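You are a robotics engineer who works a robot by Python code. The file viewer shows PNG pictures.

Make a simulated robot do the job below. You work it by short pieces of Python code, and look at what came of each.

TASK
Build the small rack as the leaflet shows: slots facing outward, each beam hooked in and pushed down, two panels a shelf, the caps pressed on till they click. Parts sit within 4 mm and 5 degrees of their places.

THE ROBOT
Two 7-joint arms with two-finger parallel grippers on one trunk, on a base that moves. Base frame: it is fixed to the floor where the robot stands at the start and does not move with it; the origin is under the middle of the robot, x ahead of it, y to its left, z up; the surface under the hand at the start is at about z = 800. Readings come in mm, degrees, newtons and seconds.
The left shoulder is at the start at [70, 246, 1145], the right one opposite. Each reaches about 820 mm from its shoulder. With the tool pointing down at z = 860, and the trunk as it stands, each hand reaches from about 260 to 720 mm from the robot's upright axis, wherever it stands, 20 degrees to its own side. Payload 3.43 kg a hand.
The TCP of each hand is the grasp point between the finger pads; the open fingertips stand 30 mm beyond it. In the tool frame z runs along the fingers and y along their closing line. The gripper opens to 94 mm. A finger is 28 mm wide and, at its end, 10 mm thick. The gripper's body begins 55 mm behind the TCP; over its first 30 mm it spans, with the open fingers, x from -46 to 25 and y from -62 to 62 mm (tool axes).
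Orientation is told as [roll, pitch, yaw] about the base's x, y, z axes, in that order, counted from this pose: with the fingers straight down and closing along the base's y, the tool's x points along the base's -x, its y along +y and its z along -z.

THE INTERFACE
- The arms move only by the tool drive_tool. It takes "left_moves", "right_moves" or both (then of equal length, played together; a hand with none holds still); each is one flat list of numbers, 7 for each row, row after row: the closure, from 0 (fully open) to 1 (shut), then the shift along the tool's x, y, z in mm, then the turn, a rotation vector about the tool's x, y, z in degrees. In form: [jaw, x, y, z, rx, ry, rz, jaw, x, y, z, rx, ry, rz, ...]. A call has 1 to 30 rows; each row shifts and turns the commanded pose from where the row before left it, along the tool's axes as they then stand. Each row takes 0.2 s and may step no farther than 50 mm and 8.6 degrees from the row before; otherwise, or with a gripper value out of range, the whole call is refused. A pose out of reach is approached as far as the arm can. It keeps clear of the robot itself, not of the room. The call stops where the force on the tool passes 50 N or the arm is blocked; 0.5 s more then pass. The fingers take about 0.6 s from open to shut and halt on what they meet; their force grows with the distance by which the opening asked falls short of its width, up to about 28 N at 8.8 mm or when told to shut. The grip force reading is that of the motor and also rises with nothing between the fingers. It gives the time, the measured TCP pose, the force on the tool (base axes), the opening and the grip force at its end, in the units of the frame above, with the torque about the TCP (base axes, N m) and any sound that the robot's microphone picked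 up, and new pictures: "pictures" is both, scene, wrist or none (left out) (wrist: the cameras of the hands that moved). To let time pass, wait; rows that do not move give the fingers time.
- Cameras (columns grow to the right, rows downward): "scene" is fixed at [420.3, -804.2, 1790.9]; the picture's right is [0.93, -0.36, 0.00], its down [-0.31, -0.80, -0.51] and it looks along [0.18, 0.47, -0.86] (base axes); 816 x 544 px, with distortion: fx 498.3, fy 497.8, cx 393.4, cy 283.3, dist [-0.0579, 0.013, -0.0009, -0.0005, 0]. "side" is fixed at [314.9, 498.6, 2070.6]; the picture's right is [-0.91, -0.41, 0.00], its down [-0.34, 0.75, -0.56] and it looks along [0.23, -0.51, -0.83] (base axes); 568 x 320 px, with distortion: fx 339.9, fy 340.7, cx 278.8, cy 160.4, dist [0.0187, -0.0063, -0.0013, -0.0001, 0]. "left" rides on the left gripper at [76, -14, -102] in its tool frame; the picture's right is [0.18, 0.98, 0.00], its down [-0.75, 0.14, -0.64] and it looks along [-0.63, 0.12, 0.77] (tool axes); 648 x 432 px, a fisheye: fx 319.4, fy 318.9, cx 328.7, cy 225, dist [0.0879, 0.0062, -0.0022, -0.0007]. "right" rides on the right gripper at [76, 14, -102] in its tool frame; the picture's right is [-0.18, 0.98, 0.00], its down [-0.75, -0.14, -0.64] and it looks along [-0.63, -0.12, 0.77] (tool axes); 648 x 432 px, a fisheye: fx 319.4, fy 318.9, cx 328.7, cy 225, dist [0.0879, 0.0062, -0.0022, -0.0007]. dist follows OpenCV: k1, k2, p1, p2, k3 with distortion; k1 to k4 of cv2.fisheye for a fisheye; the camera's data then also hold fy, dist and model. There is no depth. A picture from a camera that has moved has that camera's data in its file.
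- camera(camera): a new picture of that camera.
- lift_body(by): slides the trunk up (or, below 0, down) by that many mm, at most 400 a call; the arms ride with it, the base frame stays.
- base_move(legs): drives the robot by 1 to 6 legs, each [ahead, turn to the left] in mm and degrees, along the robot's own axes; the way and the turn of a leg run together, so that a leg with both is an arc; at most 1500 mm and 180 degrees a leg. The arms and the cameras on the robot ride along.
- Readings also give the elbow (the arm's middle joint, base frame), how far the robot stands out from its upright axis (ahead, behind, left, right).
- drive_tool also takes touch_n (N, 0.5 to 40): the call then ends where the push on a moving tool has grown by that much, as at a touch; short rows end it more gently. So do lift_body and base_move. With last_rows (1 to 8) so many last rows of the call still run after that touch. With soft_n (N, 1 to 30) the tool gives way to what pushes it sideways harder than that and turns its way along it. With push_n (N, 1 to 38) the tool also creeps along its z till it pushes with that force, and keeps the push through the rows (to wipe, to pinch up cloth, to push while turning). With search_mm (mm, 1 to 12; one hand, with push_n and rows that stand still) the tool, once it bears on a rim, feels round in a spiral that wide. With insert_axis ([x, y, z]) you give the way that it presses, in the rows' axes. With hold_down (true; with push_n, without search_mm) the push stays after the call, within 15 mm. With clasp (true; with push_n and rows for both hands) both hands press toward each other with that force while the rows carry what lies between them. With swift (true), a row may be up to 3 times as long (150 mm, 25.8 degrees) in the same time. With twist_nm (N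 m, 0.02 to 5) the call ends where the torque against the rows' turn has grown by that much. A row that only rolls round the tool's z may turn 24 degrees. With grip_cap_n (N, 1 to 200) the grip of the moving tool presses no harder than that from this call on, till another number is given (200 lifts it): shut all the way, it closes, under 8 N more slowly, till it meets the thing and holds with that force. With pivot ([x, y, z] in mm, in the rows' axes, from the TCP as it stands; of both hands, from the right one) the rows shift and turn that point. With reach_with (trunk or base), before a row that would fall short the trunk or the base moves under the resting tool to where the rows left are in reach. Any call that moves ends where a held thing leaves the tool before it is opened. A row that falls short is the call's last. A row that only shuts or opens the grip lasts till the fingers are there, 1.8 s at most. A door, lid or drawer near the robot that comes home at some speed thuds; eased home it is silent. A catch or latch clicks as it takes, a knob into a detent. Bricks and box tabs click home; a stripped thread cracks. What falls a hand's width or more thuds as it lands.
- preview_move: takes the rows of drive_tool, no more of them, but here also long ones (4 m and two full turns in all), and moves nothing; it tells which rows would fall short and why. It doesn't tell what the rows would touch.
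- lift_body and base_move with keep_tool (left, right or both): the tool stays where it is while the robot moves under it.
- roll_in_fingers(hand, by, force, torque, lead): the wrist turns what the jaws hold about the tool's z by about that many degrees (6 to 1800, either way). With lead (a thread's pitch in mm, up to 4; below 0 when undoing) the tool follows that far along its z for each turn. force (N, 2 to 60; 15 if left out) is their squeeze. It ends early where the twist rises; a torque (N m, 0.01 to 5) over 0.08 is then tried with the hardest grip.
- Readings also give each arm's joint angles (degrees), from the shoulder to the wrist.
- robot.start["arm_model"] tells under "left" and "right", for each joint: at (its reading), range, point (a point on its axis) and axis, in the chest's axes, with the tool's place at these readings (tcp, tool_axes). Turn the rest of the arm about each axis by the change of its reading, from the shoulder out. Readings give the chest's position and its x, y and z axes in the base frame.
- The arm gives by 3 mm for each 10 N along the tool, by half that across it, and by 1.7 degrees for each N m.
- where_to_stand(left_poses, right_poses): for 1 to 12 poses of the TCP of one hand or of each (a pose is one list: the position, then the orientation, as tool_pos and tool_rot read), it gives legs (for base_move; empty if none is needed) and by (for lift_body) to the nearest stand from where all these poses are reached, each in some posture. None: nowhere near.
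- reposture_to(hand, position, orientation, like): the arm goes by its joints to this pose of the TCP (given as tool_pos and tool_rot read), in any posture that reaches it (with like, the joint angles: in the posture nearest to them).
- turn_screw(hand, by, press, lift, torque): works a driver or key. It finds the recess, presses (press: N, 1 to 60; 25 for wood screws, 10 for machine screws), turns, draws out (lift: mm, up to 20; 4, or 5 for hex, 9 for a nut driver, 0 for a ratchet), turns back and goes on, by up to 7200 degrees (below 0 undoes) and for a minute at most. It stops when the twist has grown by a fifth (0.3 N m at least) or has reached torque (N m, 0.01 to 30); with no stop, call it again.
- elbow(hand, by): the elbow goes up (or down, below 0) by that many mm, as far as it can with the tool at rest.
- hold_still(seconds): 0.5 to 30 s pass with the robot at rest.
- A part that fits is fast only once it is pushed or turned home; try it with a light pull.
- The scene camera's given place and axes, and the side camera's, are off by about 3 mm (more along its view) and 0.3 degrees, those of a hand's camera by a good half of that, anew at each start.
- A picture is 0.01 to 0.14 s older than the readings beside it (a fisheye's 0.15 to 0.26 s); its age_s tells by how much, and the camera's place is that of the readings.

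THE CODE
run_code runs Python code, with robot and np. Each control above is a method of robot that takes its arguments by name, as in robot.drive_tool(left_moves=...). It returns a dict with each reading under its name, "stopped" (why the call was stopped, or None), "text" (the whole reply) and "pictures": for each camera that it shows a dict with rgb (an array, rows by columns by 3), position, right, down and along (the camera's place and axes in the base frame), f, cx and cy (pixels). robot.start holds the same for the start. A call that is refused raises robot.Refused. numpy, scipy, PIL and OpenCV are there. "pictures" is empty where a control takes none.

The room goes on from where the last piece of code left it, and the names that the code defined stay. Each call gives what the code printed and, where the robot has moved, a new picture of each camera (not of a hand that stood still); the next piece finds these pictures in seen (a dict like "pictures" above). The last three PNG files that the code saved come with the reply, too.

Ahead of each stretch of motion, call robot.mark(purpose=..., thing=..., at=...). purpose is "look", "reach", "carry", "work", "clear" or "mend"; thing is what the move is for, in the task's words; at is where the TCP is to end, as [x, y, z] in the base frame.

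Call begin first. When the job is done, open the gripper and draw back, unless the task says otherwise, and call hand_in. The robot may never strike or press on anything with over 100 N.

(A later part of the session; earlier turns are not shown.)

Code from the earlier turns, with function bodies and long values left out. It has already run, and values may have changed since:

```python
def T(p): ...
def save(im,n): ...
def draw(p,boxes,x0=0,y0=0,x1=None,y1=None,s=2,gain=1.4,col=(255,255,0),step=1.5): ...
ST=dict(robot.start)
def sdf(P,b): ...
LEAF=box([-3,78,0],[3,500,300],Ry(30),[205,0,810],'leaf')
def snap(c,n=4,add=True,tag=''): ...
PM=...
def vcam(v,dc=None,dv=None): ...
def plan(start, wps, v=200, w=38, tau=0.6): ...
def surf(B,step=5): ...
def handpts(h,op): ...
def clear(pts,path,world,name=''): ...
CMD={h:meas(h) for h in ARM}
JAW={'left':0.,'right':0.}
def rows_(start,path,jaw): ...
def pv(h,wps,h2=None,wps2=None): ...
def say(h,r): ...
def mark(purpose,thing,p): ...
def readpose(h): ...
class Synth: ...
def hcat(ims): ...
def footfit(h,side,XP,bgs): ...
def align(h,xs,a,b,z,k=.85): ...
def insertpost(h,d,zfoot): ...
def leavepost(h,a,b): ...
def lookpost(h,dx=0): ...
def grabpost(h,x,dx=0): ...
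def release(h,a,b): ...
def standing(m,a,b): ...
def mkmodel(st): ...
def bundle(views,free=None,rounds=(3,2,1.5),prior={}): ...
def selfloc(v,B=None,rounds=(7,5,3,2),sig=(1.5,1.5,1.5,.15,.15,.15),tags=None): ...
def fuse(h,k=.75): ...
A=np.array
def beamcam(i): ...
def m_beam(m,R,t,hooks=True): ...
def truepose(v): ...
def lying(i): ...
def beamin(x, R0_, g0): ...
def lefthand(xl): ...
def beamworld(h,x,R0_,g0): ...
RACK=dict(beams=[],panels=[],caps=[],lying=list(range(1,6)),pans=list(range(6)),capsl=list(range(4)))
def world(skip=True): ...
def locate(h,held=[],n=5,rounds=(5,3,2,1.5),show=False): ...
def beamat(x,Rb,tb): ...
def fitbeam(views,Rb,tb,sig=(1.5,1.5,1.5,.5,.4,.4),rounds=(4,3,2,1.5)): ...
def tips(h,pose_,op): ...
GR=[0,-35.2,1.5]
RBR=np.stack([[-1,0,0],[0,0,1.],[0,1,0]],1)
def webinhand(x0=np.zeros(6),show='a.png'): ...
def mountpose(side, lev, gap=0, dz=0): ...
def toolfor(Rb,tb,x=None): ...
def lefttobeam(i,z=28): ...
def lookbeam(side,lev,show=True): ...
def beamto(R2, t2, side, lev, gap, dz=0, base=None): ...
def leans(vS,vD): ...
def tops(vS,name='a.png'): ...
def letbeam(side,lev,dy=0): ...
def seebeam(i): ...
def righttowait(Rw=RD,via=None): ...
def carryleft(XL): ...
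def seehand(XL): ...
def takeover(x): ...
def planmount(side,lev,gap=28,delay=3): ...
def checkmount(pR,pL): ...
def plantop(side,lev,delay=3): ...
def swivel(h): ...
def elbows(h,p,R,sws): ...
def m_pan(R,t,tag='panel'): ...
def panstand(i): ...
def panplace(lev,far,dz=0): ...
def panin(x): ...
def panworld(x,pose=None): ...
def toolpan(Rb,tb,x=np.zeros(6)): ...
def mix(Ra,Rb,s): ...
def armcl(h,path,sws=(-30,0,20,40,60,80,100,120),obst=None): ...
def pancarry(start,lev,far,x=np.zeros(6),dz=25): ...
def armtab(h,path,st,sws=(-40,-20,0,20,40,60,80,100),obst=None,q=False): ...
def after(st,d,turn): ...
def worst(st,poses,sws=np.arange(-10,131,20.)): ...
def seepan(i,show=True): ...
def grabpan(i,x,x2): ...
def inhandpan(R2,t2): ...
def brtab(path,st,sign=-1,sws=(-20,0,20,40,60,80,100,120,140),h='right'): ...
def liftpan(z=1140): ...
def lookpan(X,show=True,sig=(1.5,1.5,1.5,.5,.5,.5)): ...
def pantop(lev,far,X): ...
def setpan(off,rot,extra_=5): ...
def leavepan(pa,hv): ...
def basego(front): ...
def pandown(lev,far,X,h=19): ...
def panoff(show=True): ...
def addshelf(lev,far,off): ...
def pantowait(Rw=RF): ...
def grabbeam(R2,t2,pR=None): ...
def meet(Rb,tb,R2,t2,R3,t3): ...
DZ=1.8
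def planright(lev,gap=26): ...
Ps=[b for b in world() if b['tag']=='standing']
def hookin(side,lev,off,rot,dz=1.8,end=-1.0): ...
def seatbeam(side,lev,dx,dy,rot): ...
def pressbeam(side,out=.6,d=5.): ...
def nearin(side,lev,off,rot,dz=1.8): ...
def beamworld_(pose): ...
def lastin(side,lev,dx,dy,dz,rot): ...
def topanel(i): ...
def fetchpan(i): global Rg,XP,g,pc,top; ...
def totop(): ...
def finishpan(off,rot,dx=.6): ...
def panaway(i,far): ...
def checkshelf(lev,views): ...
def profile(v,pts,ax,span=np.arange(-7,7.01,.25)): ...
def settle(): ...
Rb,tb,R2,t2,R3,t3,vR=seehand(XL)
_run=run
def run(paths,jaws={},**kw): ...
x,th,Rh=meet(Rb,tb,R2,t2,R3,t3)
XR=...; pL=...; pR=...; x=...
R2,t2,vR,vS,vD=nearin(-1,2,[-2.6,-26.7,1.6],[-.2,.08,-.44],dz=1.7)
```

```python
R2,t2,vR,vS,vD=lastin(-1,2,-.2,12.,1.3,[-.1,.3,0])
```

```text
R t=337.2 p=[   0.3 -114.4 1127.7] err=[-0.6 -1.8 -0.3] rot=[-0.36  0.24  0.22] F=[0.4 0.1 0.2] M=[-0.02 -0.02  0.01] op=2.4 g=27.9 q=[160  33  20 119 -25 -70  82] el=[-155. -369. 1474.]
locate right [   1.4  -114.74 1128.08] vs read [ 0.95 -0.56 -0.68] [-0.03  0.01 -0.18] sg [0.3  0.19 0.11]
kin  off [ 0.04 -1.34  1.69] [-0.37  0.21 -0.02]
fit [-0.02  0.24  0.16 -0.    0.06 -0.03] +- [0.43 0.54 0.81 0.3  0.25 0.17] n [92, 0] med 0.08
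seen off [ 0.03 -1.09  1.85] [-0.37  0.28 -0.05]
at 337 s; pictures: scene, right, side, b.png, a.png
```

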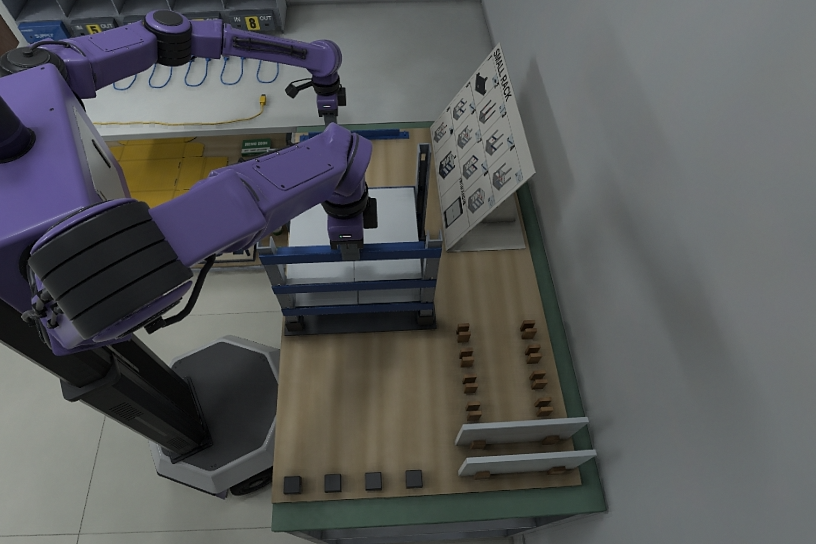

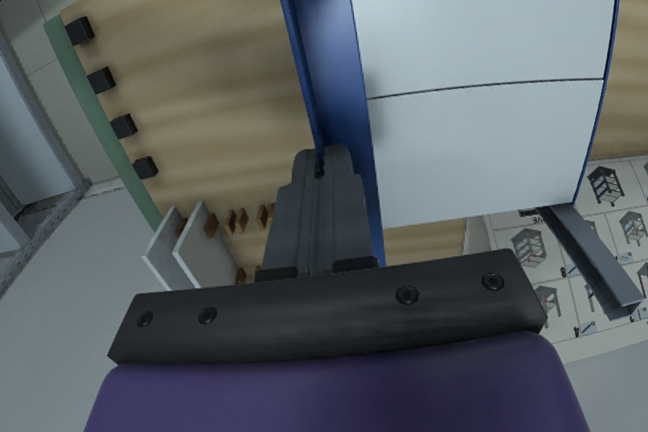

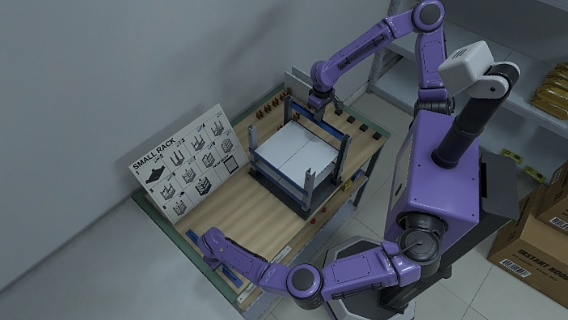

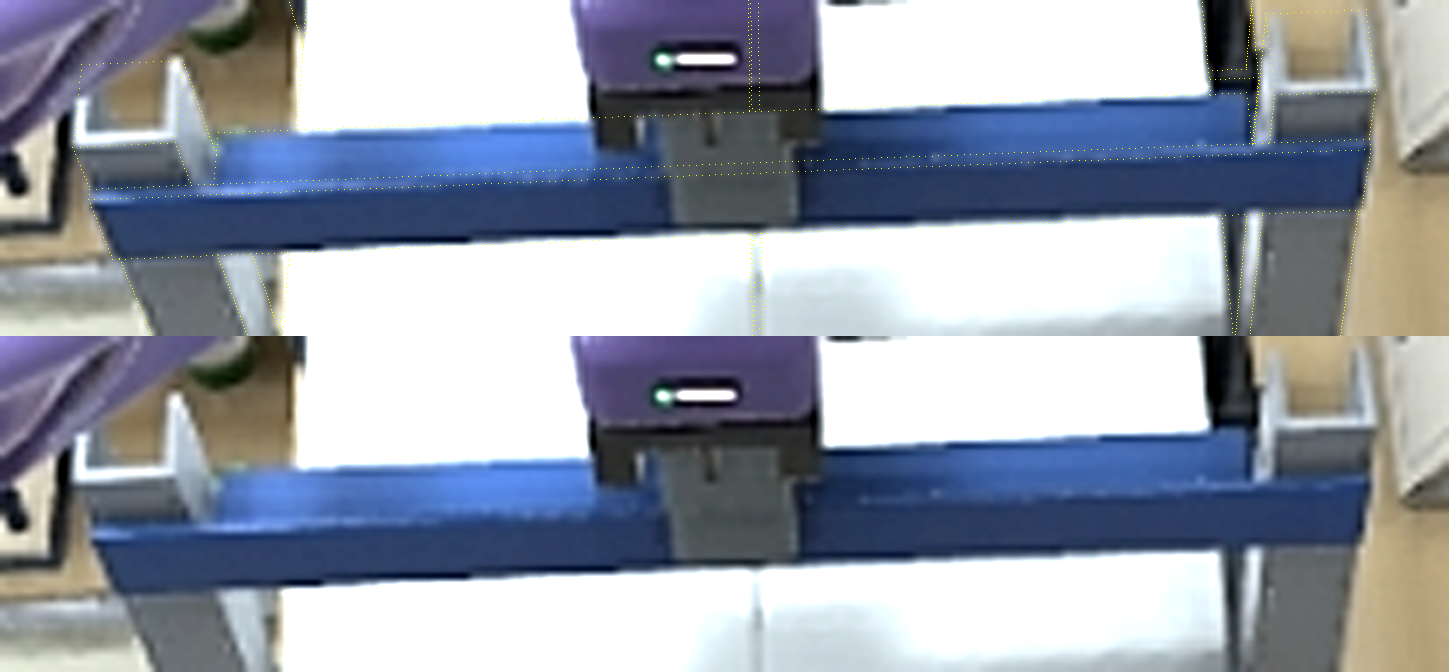

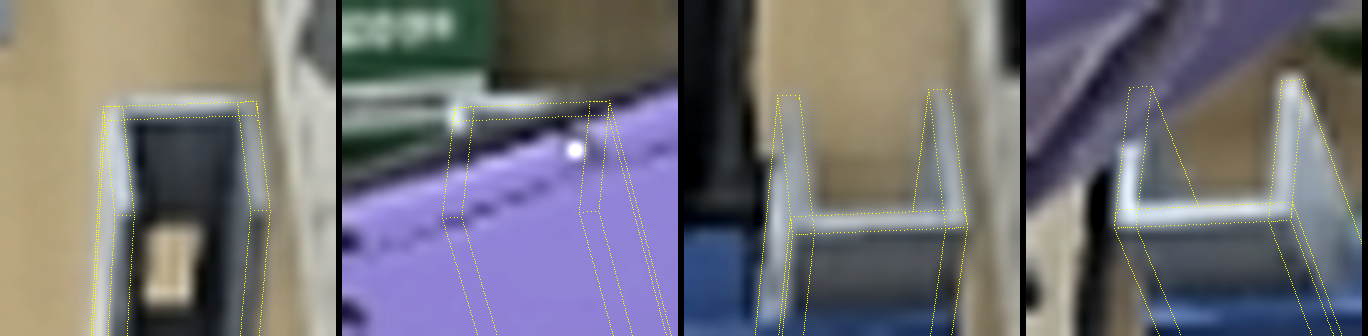

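```python
R2,t2,vR,vS,vD=seatbeam(-1,2,0,1.7,[.3,-.2,0])
```

```text
R t=339.7 p=[   2.2 -112.4 1116.2] err=[0.8 0.7 0.6] rot=[ 0.07 -0.21  0.11] F=[ 1.3 -1.   0.4] M=[-0.05 -0.01 -0.04] op=2.4 g=28.1 q=[158  34  21 120 -28 -68  82] el=[-149. -366. 1466.]
   >> stopped in row 10 (right hand): the force on the tool changed by as much as was asked; the commanded pose now lies on the row's line, as far along as the tool got
sank 12.23349530214864
locate right [   2.01 -112.6  1115.47] vs read [ 0.36  0.13 -1.05] [ 0.04  0.08 -0.11] sg [0.28 0.18 0.11]
kin  off [  0.86   1.06 -10.94] [ 0.05 -0.11 -0.01]
fit [-0.46  0.13 -0.06 -0.07 -0.02  0.03] +- [0.44 0.54 0.82 0.3  0.25 0.16] n [94, 0] med 0.07
seen off [  0.39   1.2  -11.01] [-0.02 -0.13  0.02]
at 340 s; pictures: scene, right, side, b.png, a.png
```

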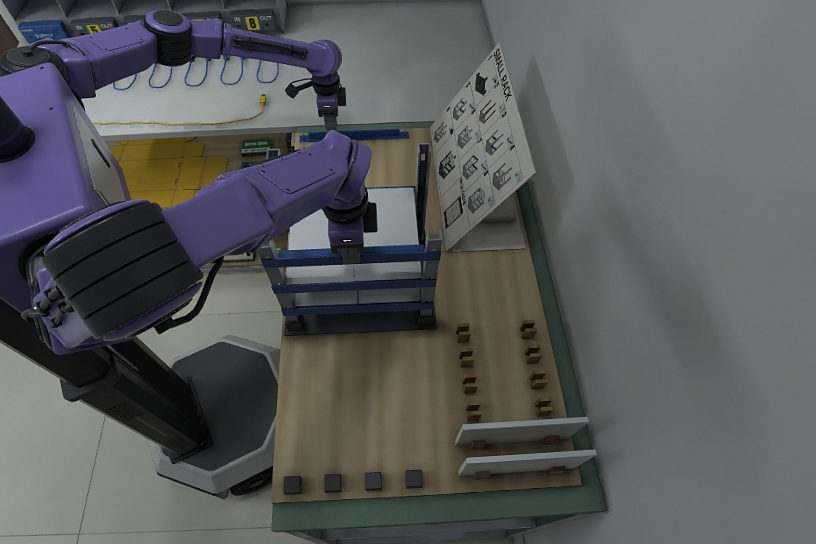

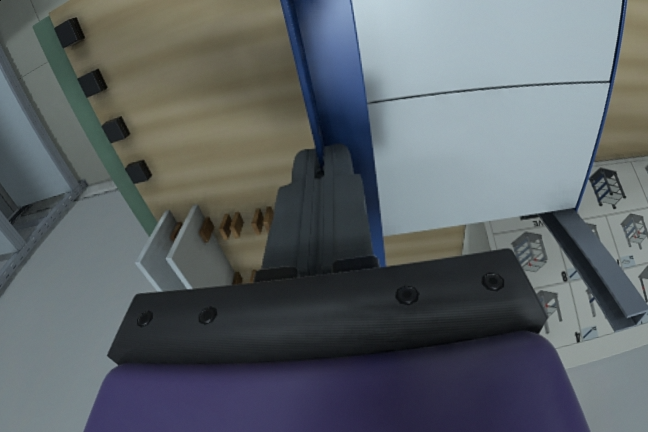

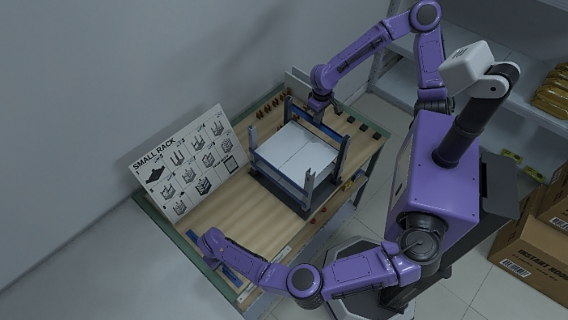

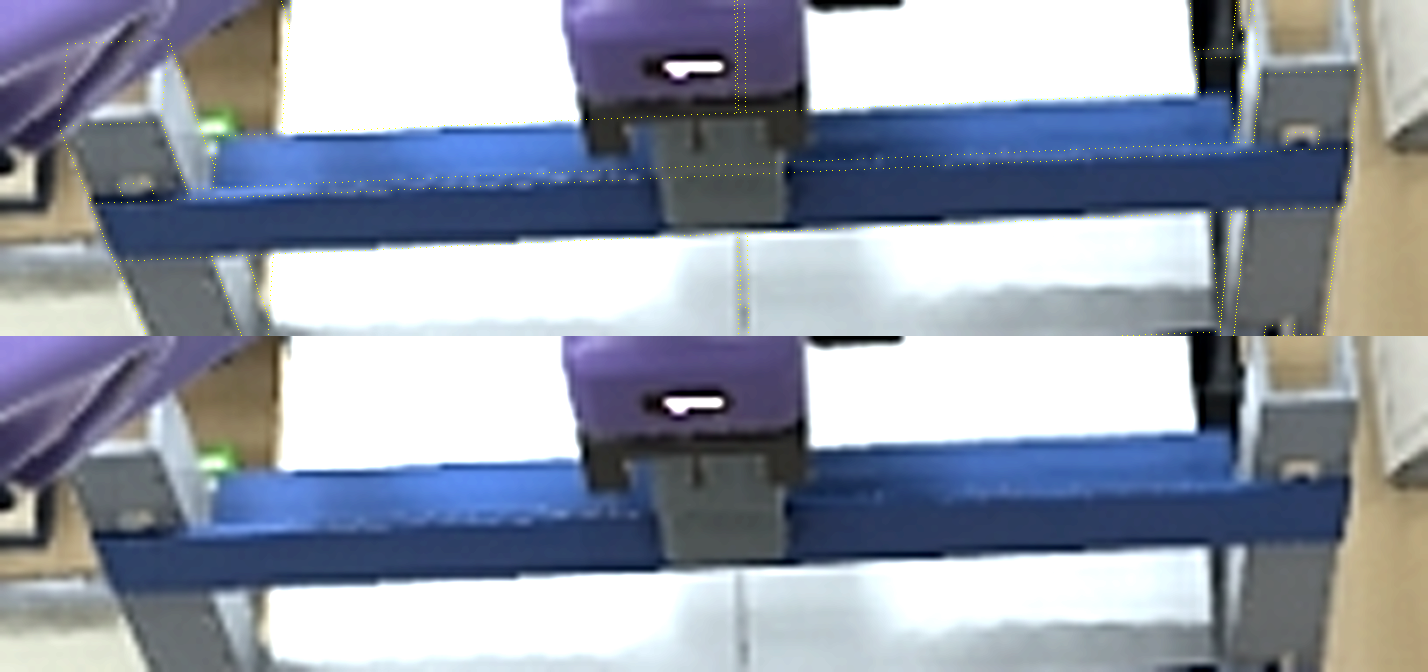

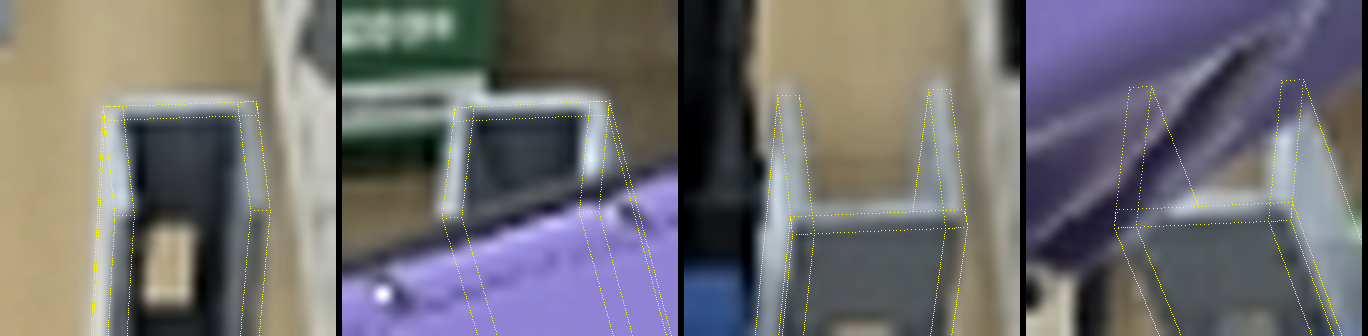

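```python
pressbeam(-1,1.3,4.5)
letbeam(-1,2,0)
tops(snap('scene',6,False),'b.png')
x,R2,t2=seebeam(5);say('left',ST)
CMD['right']=readpose('right');pR=righttowait();clear(handpts('right',20),pR,world(),'hand')
print(t2-lying(5)[0])
```

```text
R t=340.6 p=[  -0.6 -113.4 1116. ] err=[-2.6  0.8  5. ] rot=[ 0.05 -0.09  0.1 ] F=[ 1.1 -0.6 10.9] M=[-0.01  0.1   0.03] op=2.4 g=28.3 q=[158  34  20 120 -28 -68  82] el=[-149. -366. 1466.]
   >> left_mean force: [0.2, -0.3, 0.31]
   >> right_mean force: [0.46, -1.66, 10.1]
pressed [-1.96 -0.29  0.88]
R t=341.5 p=[  -0.3 -113.5 1116.4] err=[-2.3  0.4  0.9] rot=[0.05 0.01 0.1 ] F=[-1.1  0.5 -0.4] M=[-0.02 -0.02  0.  ] op=2.4 g=28.0 q=[158  34  20 120 -28 -68  82] el=[-150. -366. 1467.]
eased [-1.64 -0.39  1.23]
R t=342.3 p=[   0.  -112.8 1116.3] err=[-2.   1.1  0.8] rot=[0.05 0.01 0.2 ] F=[-0.5  0.3 -0.2] M=[0.03 0.   0.  ] op=20.3 g=0.1 q=[158  34  21 120 -28 -68  82] el=[-150. -364. 1468.]
   >> left_mean force: [0.25, -0.04, -0.34]
   >> right_mean force: [0.11, -0.19, -0.43]
Traceback (most recent call last):
  File "code52", line 8, in selfloc
    x,sg=gn(f,x,2)
         ~~^^^^^^^
  File "code17", line 99, in gn
    r,nrob=f(x);J=np.stack([(f(x+eps*np.eye(len(x))[i])[0]-r)/eps for i in range(len(x))],1)
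           ~^^^
  File "code52", line 7, in f
    r=((proj(vcam(v,None,x),bpts(B,o))-o['uv'])*o['nr']).sum(1)*o['w']/(.5 if rng<4 else 2);return np.concatenate([r,x/np.array(sig)]),len(r)
                            ~~~~^^^^^
  File "code17", line 88, in bpts
    lo=np.array([b['lo'] for b in B])[o['bi']];hi=np.array([b['hi'] for b in B])[o['bi']];R=np.array([b['R'] for b in B])[o['bi']];t=np.array([b['t'] for b in B])[o['bi']]
                                      ~^^^^^^
TypeError: 'NoneType' object is not subscriptable
at 342 s; pictures: scene, right, side, b.png
```

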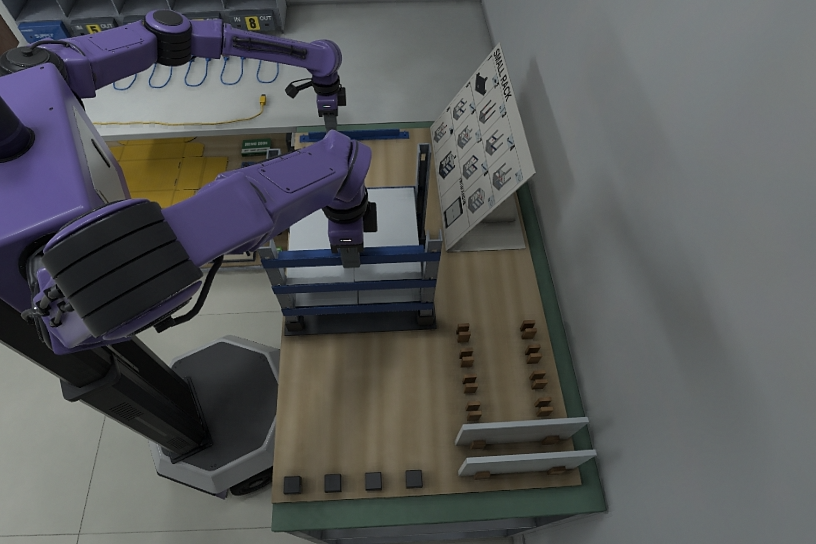

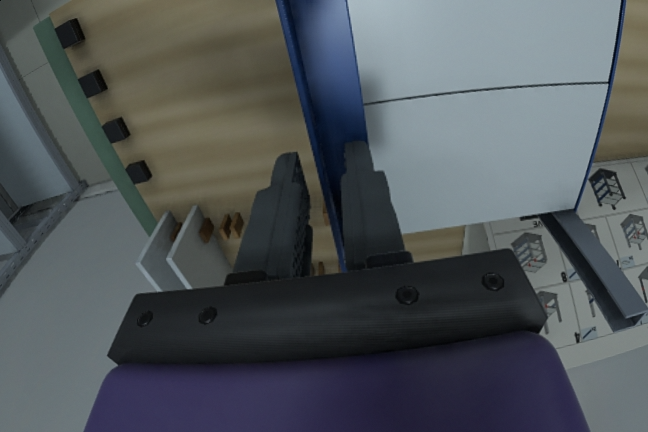

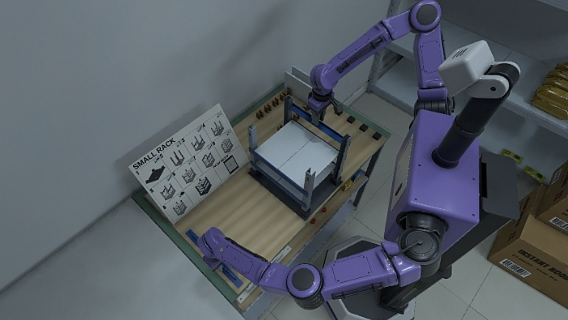

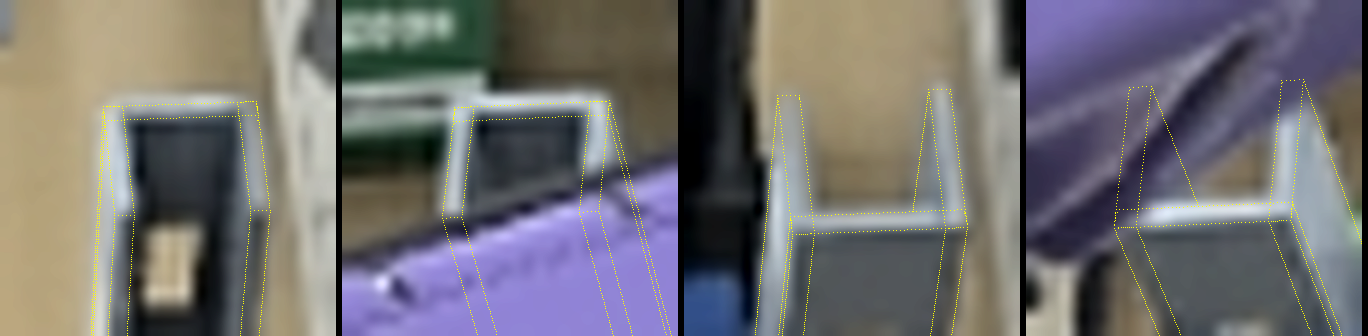

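```python
t,Rb=lying(5);vS=snap('scene',5,False);vD=snap('side',5,False)
R2,t2=fitbeam([vS,vD],Rb,t,sig=(2,2,.1,.05,.05,.7));print(t2-t)
RACK['lying']=[5];v=locate('left');RACK['lying']=[];CMD['left']=v['true'];R2,t2=Rb,t
save(draw(vcam(v),m_beam(PM,R2,t2),200,0,560,290,3,2.2),'a.png')
CMD['right']=readpose('right');pR=righttowait();clear(handpts('right',20),pR,world(),'hand')
_locate=locate
def locate(h,held=[],**kw):
    try: return _locate(h,held,**kw)
    except TypeError:
        print('no landmarks; reading used');v=snap(h,3,False);v['true']=readpose(h);return v
```

```text
fit [-0.17 -0.31 -0.01 -0.    0.   -0.12] +- [0.45 0.4  0.1  0.05 0.05 0.19] n [4, 30] med 0.05
[-0.17 -0.31 -0.01]
locate left [-64.43 470.7  871.79] vs read [ 0.03 -0.36  0.44] [ 0.02 -0.01 -0.06] sg [0.28 0.63 0.61]
clear hand 10 {'mweb': (6.6, 0, [-14.0, -10.0, 30.0]), 'mledge': (4.9, 0, [14.0, 10.0, 30.0])}
at 342 s; pictures: a.png
```

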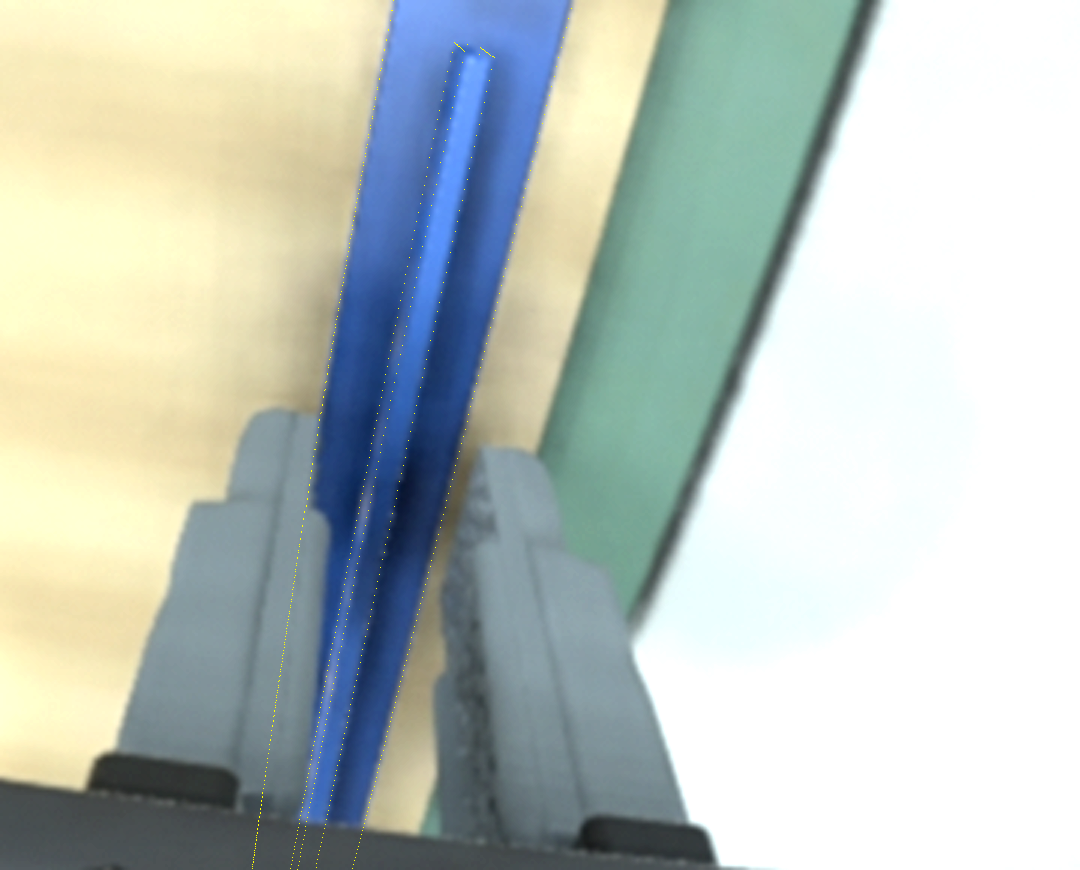

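```python
XL=grabbeam(R2,t2,pR);CMD['right']=readpose('right')
if 2.5<ST['left_opening']<4.5:
    path,hp,hR=carryleft(XL);t=robot.preview_move(left_moves=rows_(CMD['left'],path,JAW['left']))['text'];print(t)
```

```text
R t=344.9 p=[  -6.    33.4 1258.8] err=[-0.   0.4  0.8] rot=[-0.  -0.1  0. ] F=[ 0.4  0.1 -0.3] M=[-0.03 -0.05  0.02] op=20.3 g=0.0 q=[154  12  38  89   2 -92  90] el=[-170. -258. 1498.]
L t=344.9 p=[-62.7 471.3 845. ] err=[0.2 0.3 0. ] rot=[-0.2  -0.2   0.09] F=[0.2 0.4 0.5] M=[0.04 0.07 0.02] op=3.5 g=27.9 q=[ 71  33  85  48 -69 -80  13] el=[-364.  390. 1160.]
no landmarks; reading used
in hand [-0.4   0.09  1.93 -0.21  0.1   0.09]
clear beam 18 {}
clear hand 18 {}
clear beam-right 20 {}
every row is in reach
at 345 s; pictures: scene, right, left, side
```

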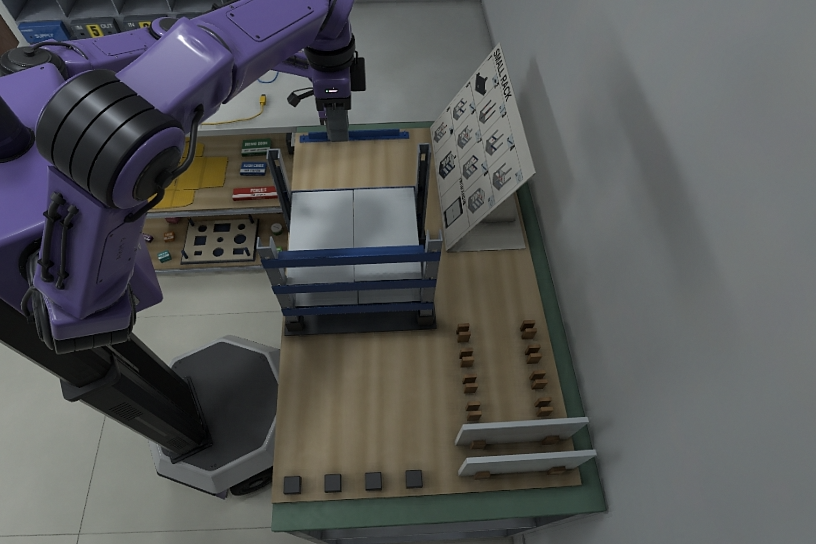

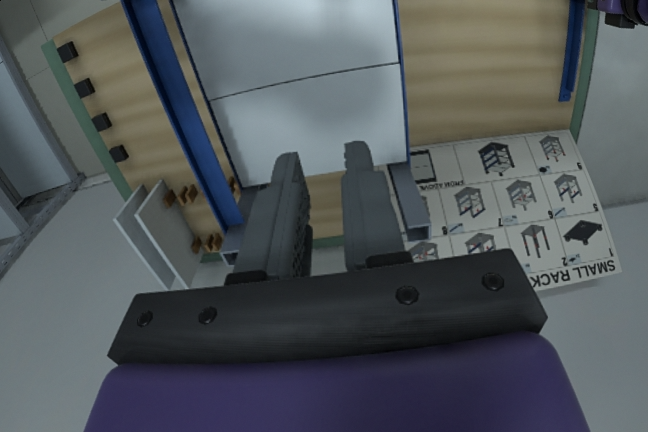

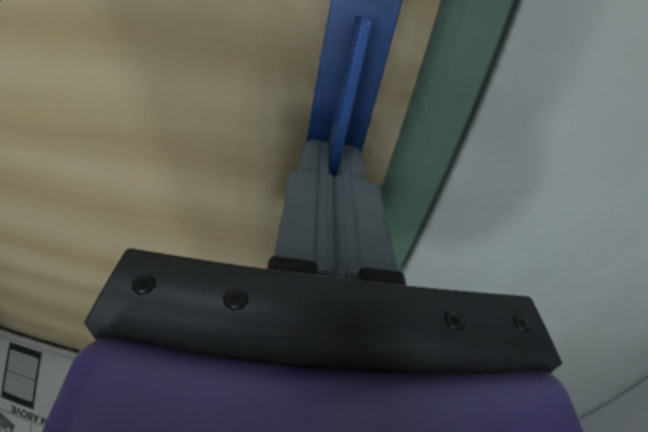

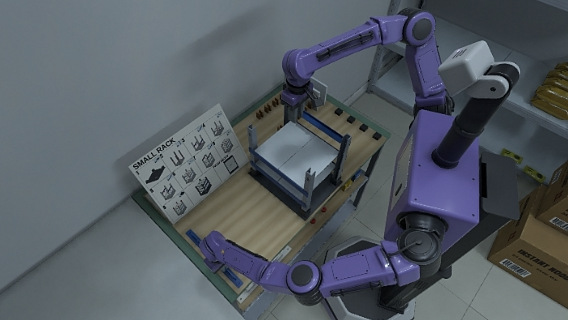

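```python
mark('carry','beam',hp)
r=run({'left':path})
Rb,tb,R2,t2,R3,t3,vR=seehand(XL)
if np.abs(t2-tb).max()<3.5 and np.abs(t3-tb).max()<2.5:
    x,th,Rh=meet(Rb,tb,R2,t2,R3,t3)
    if abs(x[1])<2.5 and abs(x[2])<2.5 and abs(ST['right_wrist_force'][2])<2.5:
        if takeover(x):
            x=webinhand(A([0,0,-1,0,0,0.]),show=None)
            CMD['left']=readpose('left');CMD['right']=readpose('right');p,R=CMD['right']
            XR=A([(R.T@(th-p))[0],0,x[2]+.2,0,0,0]);print('XR',XR)
            pl,Rl=CMD['left'];pL=plan(CMD['left'],[(pl+[0,75,5],Rl),(A([-80,335,1180.]),Rl)],v=220)
            pR=plantop(1,2,4);checkmount(pR,pL)
            pv('right',pR,'left',pL+[pL[-1]]*(len(pR)-len(pL)))
```

```text
L t=349.5 p=[ -61.6   63.7 1170.3] err=[ 1.8 -2.8 -2.7] rot=[ 0.1  0.1 -0.2] F=[-0.   0.3 -1.5] M=[0.08 0.06 0.02] op=3.5 g=28.3 q=[ 66  33 108  90  -2 -72  25] el=[-368.  391. 1154.]
kin [  -4.66   27.93 1170.15] [ 0.09  0.13 -0.22]
locate right [  -5.62   32.75 1260.16] vs read [-0.06 -0.81  1.01] [ 0.04  0.01 -0.07] sg [0.21 0.3  0.33]
fit [0.   1.35 0.21 0.41 0.09 0.12] +- [0.3  0.07 0.46 0.38 0.39 0.12] n [162] med 0.04
right cam [  -4.66   29.28 1170.36] [ 0.5   0.23 -0.09]
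fit [ 1.3   0.56 -0.58 -0.13  0.14 -0.  ] +- [0.24 0.48 0.5  0.49 0.22 0.2 ] n [155, 5] med 0.06
fixed cams [  -3.36   28.49 1169.57] [-0.04  0.27 -0.22]
R t=351.0 p=[  -4.8   30.2 1205.4] err=[-1.  -0.6  0.2] rot=[-0.18 -0.31  0.18] F=[-0.2  1.1  0.5] M=[ 0.02 -0.03  0.01] op=20.3 g=0.0 q=[152  12  35  95  -4 -82  87] el=[-160. -250. 1490.]
fit [ 0.    0.34  1.14  0.04 -0.   -0.07] +- [0.1  0.18 0.61 0.29 0.3  0.28] n [37] med 0.06
at [-1.51 -0.2   0.37]
R t=351.7 p=[  -3.    29.2 1204.1] err=[ 0.8 -2.  -0.3] rot=[0.32 0.19 0.17] F=[0.1 1.4 1.2] M=[ 0.02 -0.05 -0.04] op=2.2 g=27.7 q=[151  12  35  95  -4 -81  86] el=[-161. -255. 1490.]
L t=352.3 p=[ -61.5   63.6 1170.4] err=[ 0.4 -1.  -0.9] rot=[0.02 0.07 0.02] F=[ 0.2 -0.3  0.1] M=[ 0.03 -0.01 -0.03] op=22.2 g=0.1 q=[ 66  33 108  90  -2 -72  25] el=[-368.  391. 1154.]
   >> left_mean force: [-0.09, -0.59, -0.83]
   >> right_mean force: [-0.19, 0.6, 0.0]
R t=352.3 p=[  -3.1   28.9 1203.7] err=[ 0.7 -2.3 -0.7] rot=[0.22 0.09 0.17] F=[0.4 0.4 0.2] M=[-0.04 -0.03  0.01] op=2.2 g=28.2 q=[151  12  35  95  -4 -81  86] el=[-161. -255. 1490.]
fit [-0.   -0.06 -0.72 -0.12 -0.01 -0.25] +- [0.1  0.18 0.57 0.28 0.3  0.14] n [120] med 0.20
XR [ 0.46  0.   -0.52  0.    0.    0.  ]
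clear beam 28 {'standing': (21.7, 25, [152.0, 2.0, 48.0])}
clear hand 28 {}
[(7, 30), (8, 32), (36, 52), (75, 75), (116, 101), (159, 135), (199, 172), (225, 198), (233, 212), (222, 218), (203, 218), (186, 221), (169, 225), (156, 230), (138, 232), (123, 230), (110, 226), (102, 221), (100, 212), (104, 204), (110, 197), (120, 185), (133, 173), (146, 160), (156, 145), (159, 128), (158, 117), (157, 114)]
preview right every row is in reach
at 352 s; pictures: scene, right, left, side, a.png
```

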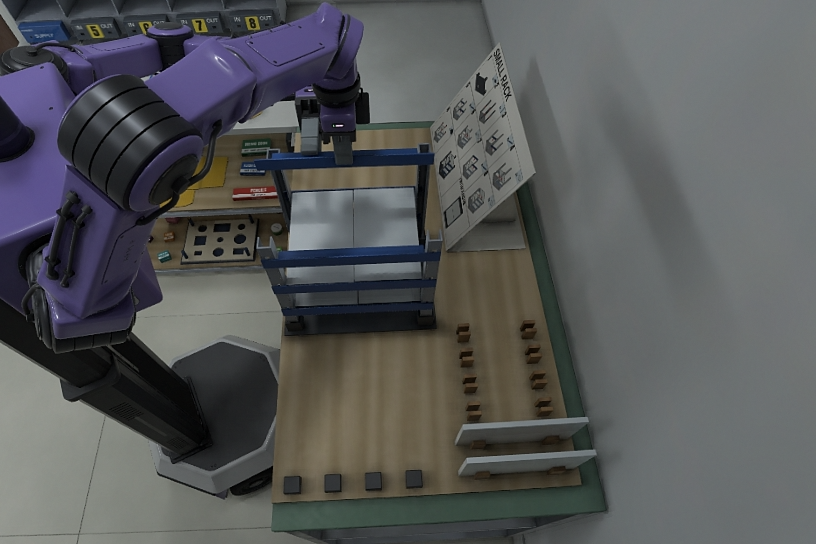

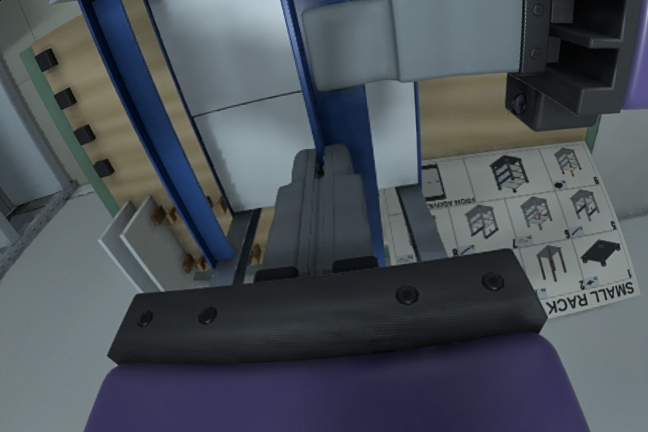

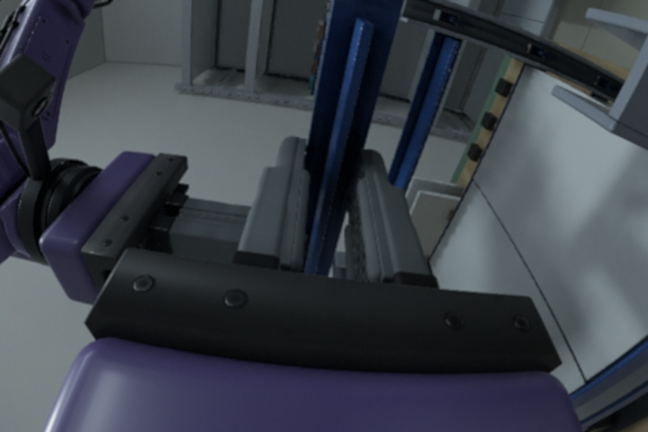

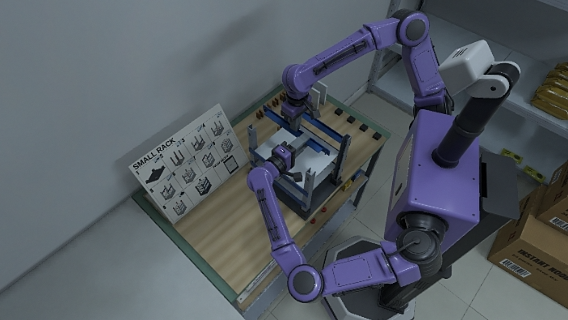

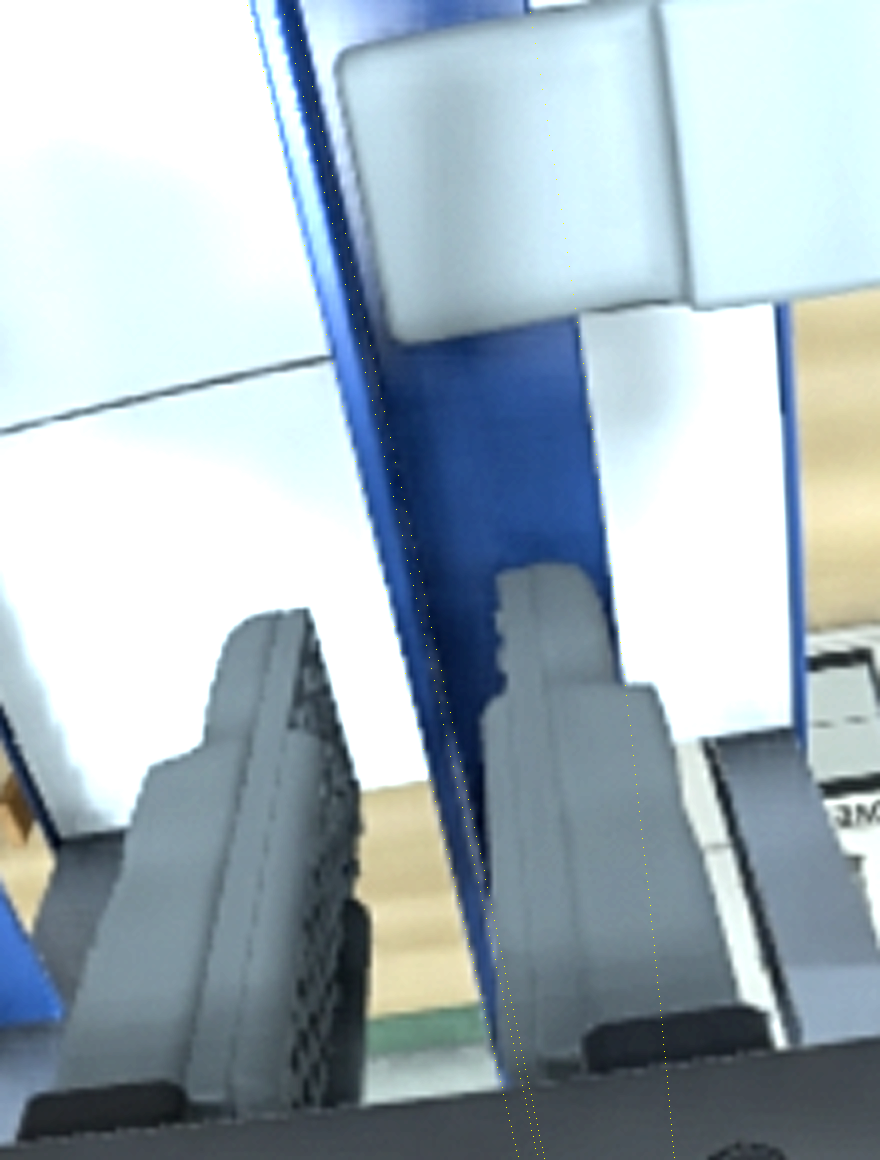

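```python
import inspect
g,Rg=toolfor(*mountpose(1,2,27,DZ));print(g)
mark('carry','beam',g)
r=run({'right':pR,'left':pL})
CMD['right']=readpose('right');print(CMD['right'][0],r['stopped'])
dn=plan(CMD['right'],[(g+[0,4,25],Rg),(g,Rg,110)],v=160,tau=.5)
clear(handpts('right',10),dn,world(),'hand');pv('right',dn[1::2]+[dn[-1]])
```

```text
[   0.4   140.28 1128.19]
R t=358.5 p=[   0.1  146.5 1185.8] err=[-0.3  1.2 -2.2] rot=[ 0.2  -0.1   0.19] F=[ 0.5 -0.5 -2. ] M=[ 0.   -0.01  0.01] op=2.2 g=27.4 q=[ 112   10   80   69  -31 -112  -60] el=[ -68. -182. 1352.]
L t=358.5 p=[ -82.8  336.5 1177.2] err=[-2.8  1.5 -2.8] rot=[-0.03  0.05  0.01] F=[0.6 0.1 0.1] M=[-0.02 -0.02 -0.04] op=22.2 g=0.0 q=[  72   43  111   57   32 -130   47] el=[-400.  420. 1185.]
[   0.51  145.86 1186.41] None
clear hand 5 {}
preview right every row is in reach
at 359 s; pictures: scene, right, left, side
```

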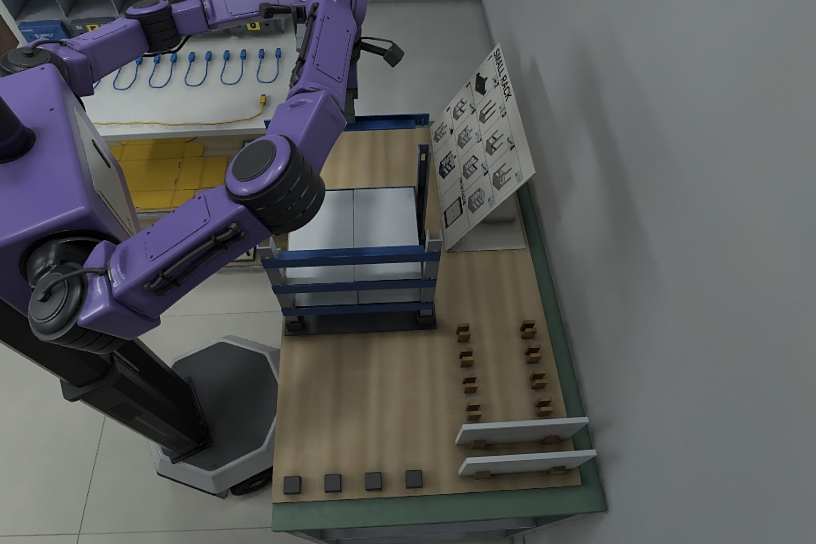

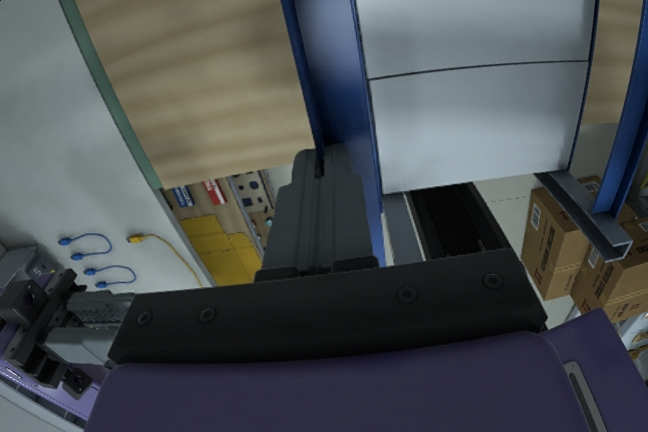

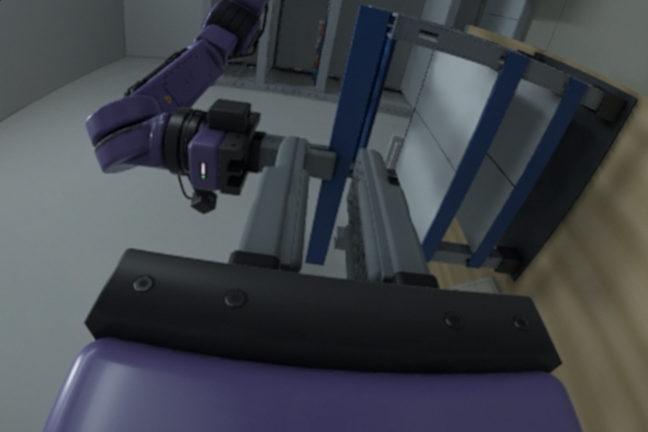

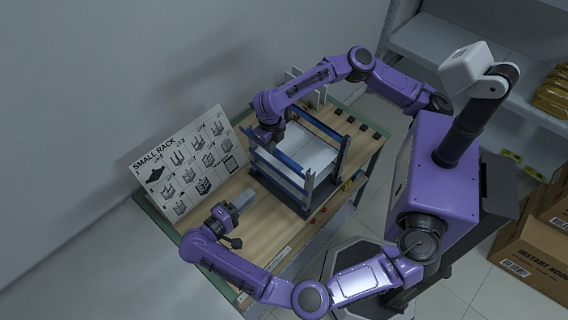

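```python
r=run({'right':dn})
o=lookbeam(1,2);tops(o[3]);print('read off',beamworld_(readpose('right'))-mountpose(1,2)[1])
```

```text
R t=359.9 p=[  -1.   141.  1131.1] err=[-1.4  0.8  2.9] rot=[ 0.1  -0.1   0.09] F=[-1.1 -0.6 -1.8] M=[-0.02  0.02 -0.02] op=2.2 g=28.0 q=[ 107   12   79   74  -39 -106  -61] el=[ -56. -191. 1328.]
locate right [  -1.05  140.55 1132.4 ] vs read [-0.1  -0.36  1.08] [-0.17  0.01 -0.14] sg [0.38 0.39 0.32]
kin  off [-1.33 27.23  6.01] [-0.07 -0.05 -0.11]
fit [-0.32 -0.09 -1.61  0.03 -0.   -0.  ] +- [0.39 0.33 0.45 0.3  0.24 0.16] n [31, 20] med 0.04
seen off [-1.65 27.14  4.4 ] [-0.04 -0.05 -0.11]
read off [-1.22 27.69  4.93]
at 360 s; pictures: scene, right, side, b.png, a.png
```

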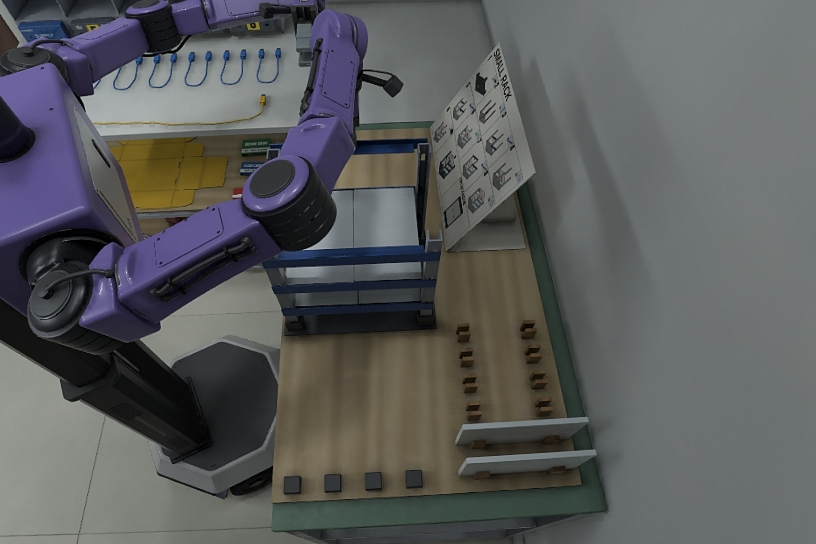

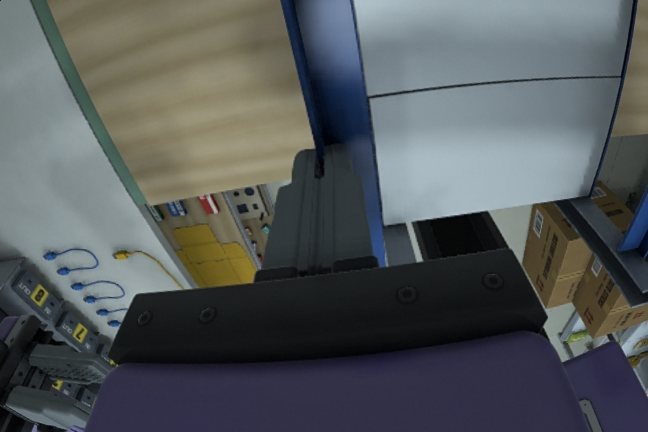

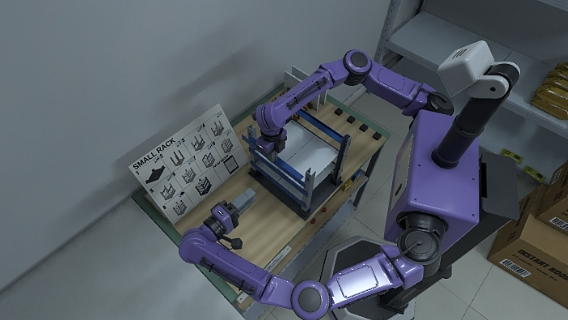

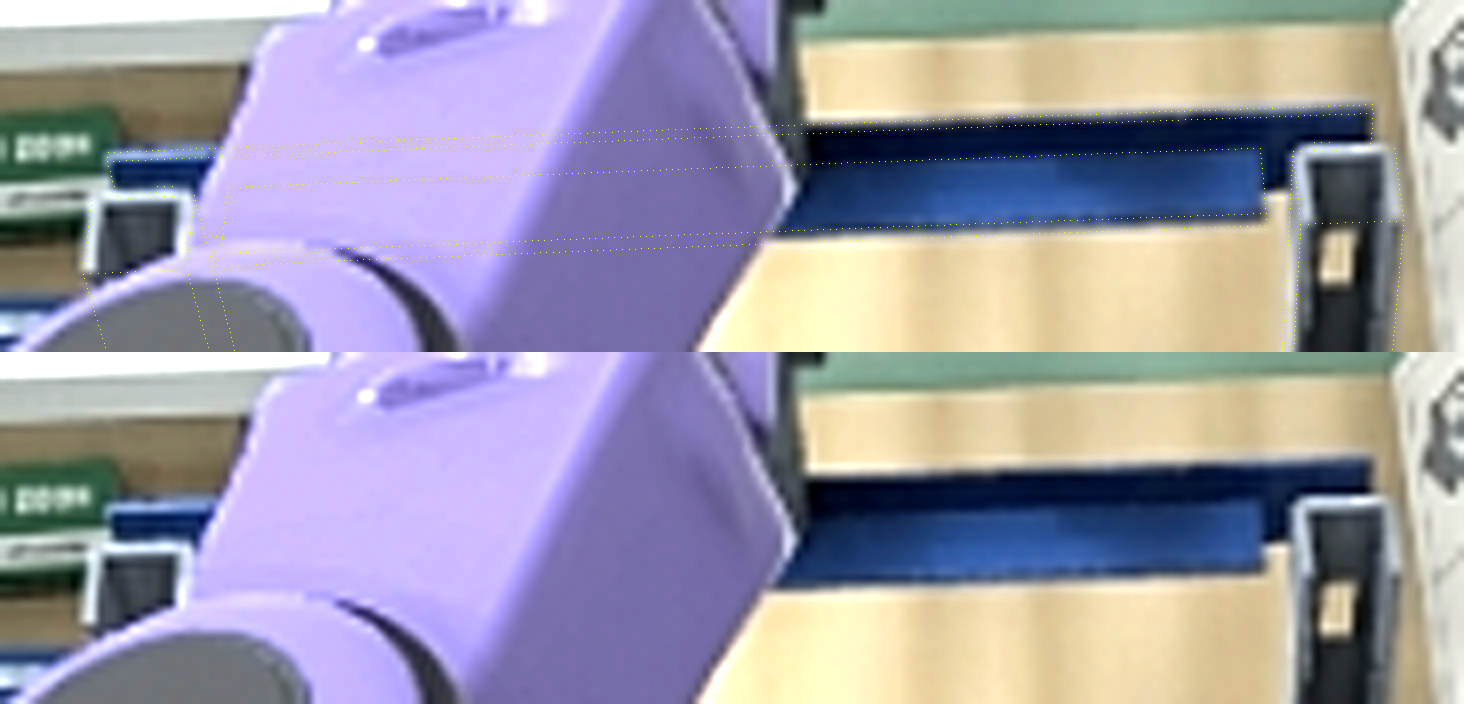

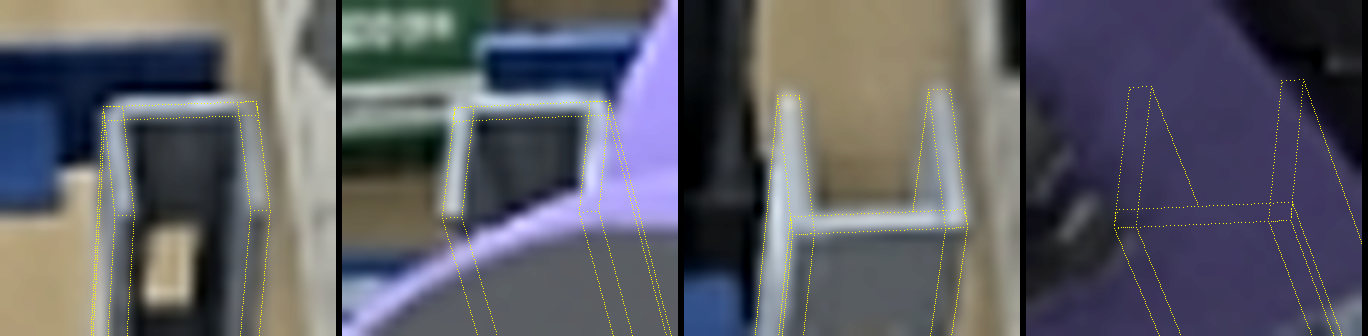

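```python
o=nearin(1,2,[-1.55,27.2,5.6],[-.05,-.05,-.11],1.5)
```

```text
R t=361.5 p=[   1.2  123.3 1125.2] err=[ 0.6 -0.5 -3.1] rot=[ 0.12 -0.1   0.09] F=[ 0.4 -0.5 -1. ] M=[ 0.01  0.01 -0.04] op=2.2 g=27.7 q=[ 107   16   78   79  -40 -104  -61] el=[ -50. -209. 1328.]
locate right [   0.22  123.52 1125.18] vs read [-1.21  0.91 -0.76] [ 0.03 -0.05 -0.22] sg [0.37 0.4  0.32]
kin  off [-0.03 10.33 -1.2 ] [ 0.13 -0.09 -0.17]
fit [-0.02 -1.04 -0.44 -0.02  0.19  0.05] +- [1.29 0.33 0.46 0.3  0.25 0.17] n [27, 38] med 0.04
seen off [-0.05  9.29 -1.65] [ 0.12  0.1  -0.12]
read off [ 1.15  9.41 -0.45]
at 362 s; pictures: scene, right, side, b.png, a.png
```

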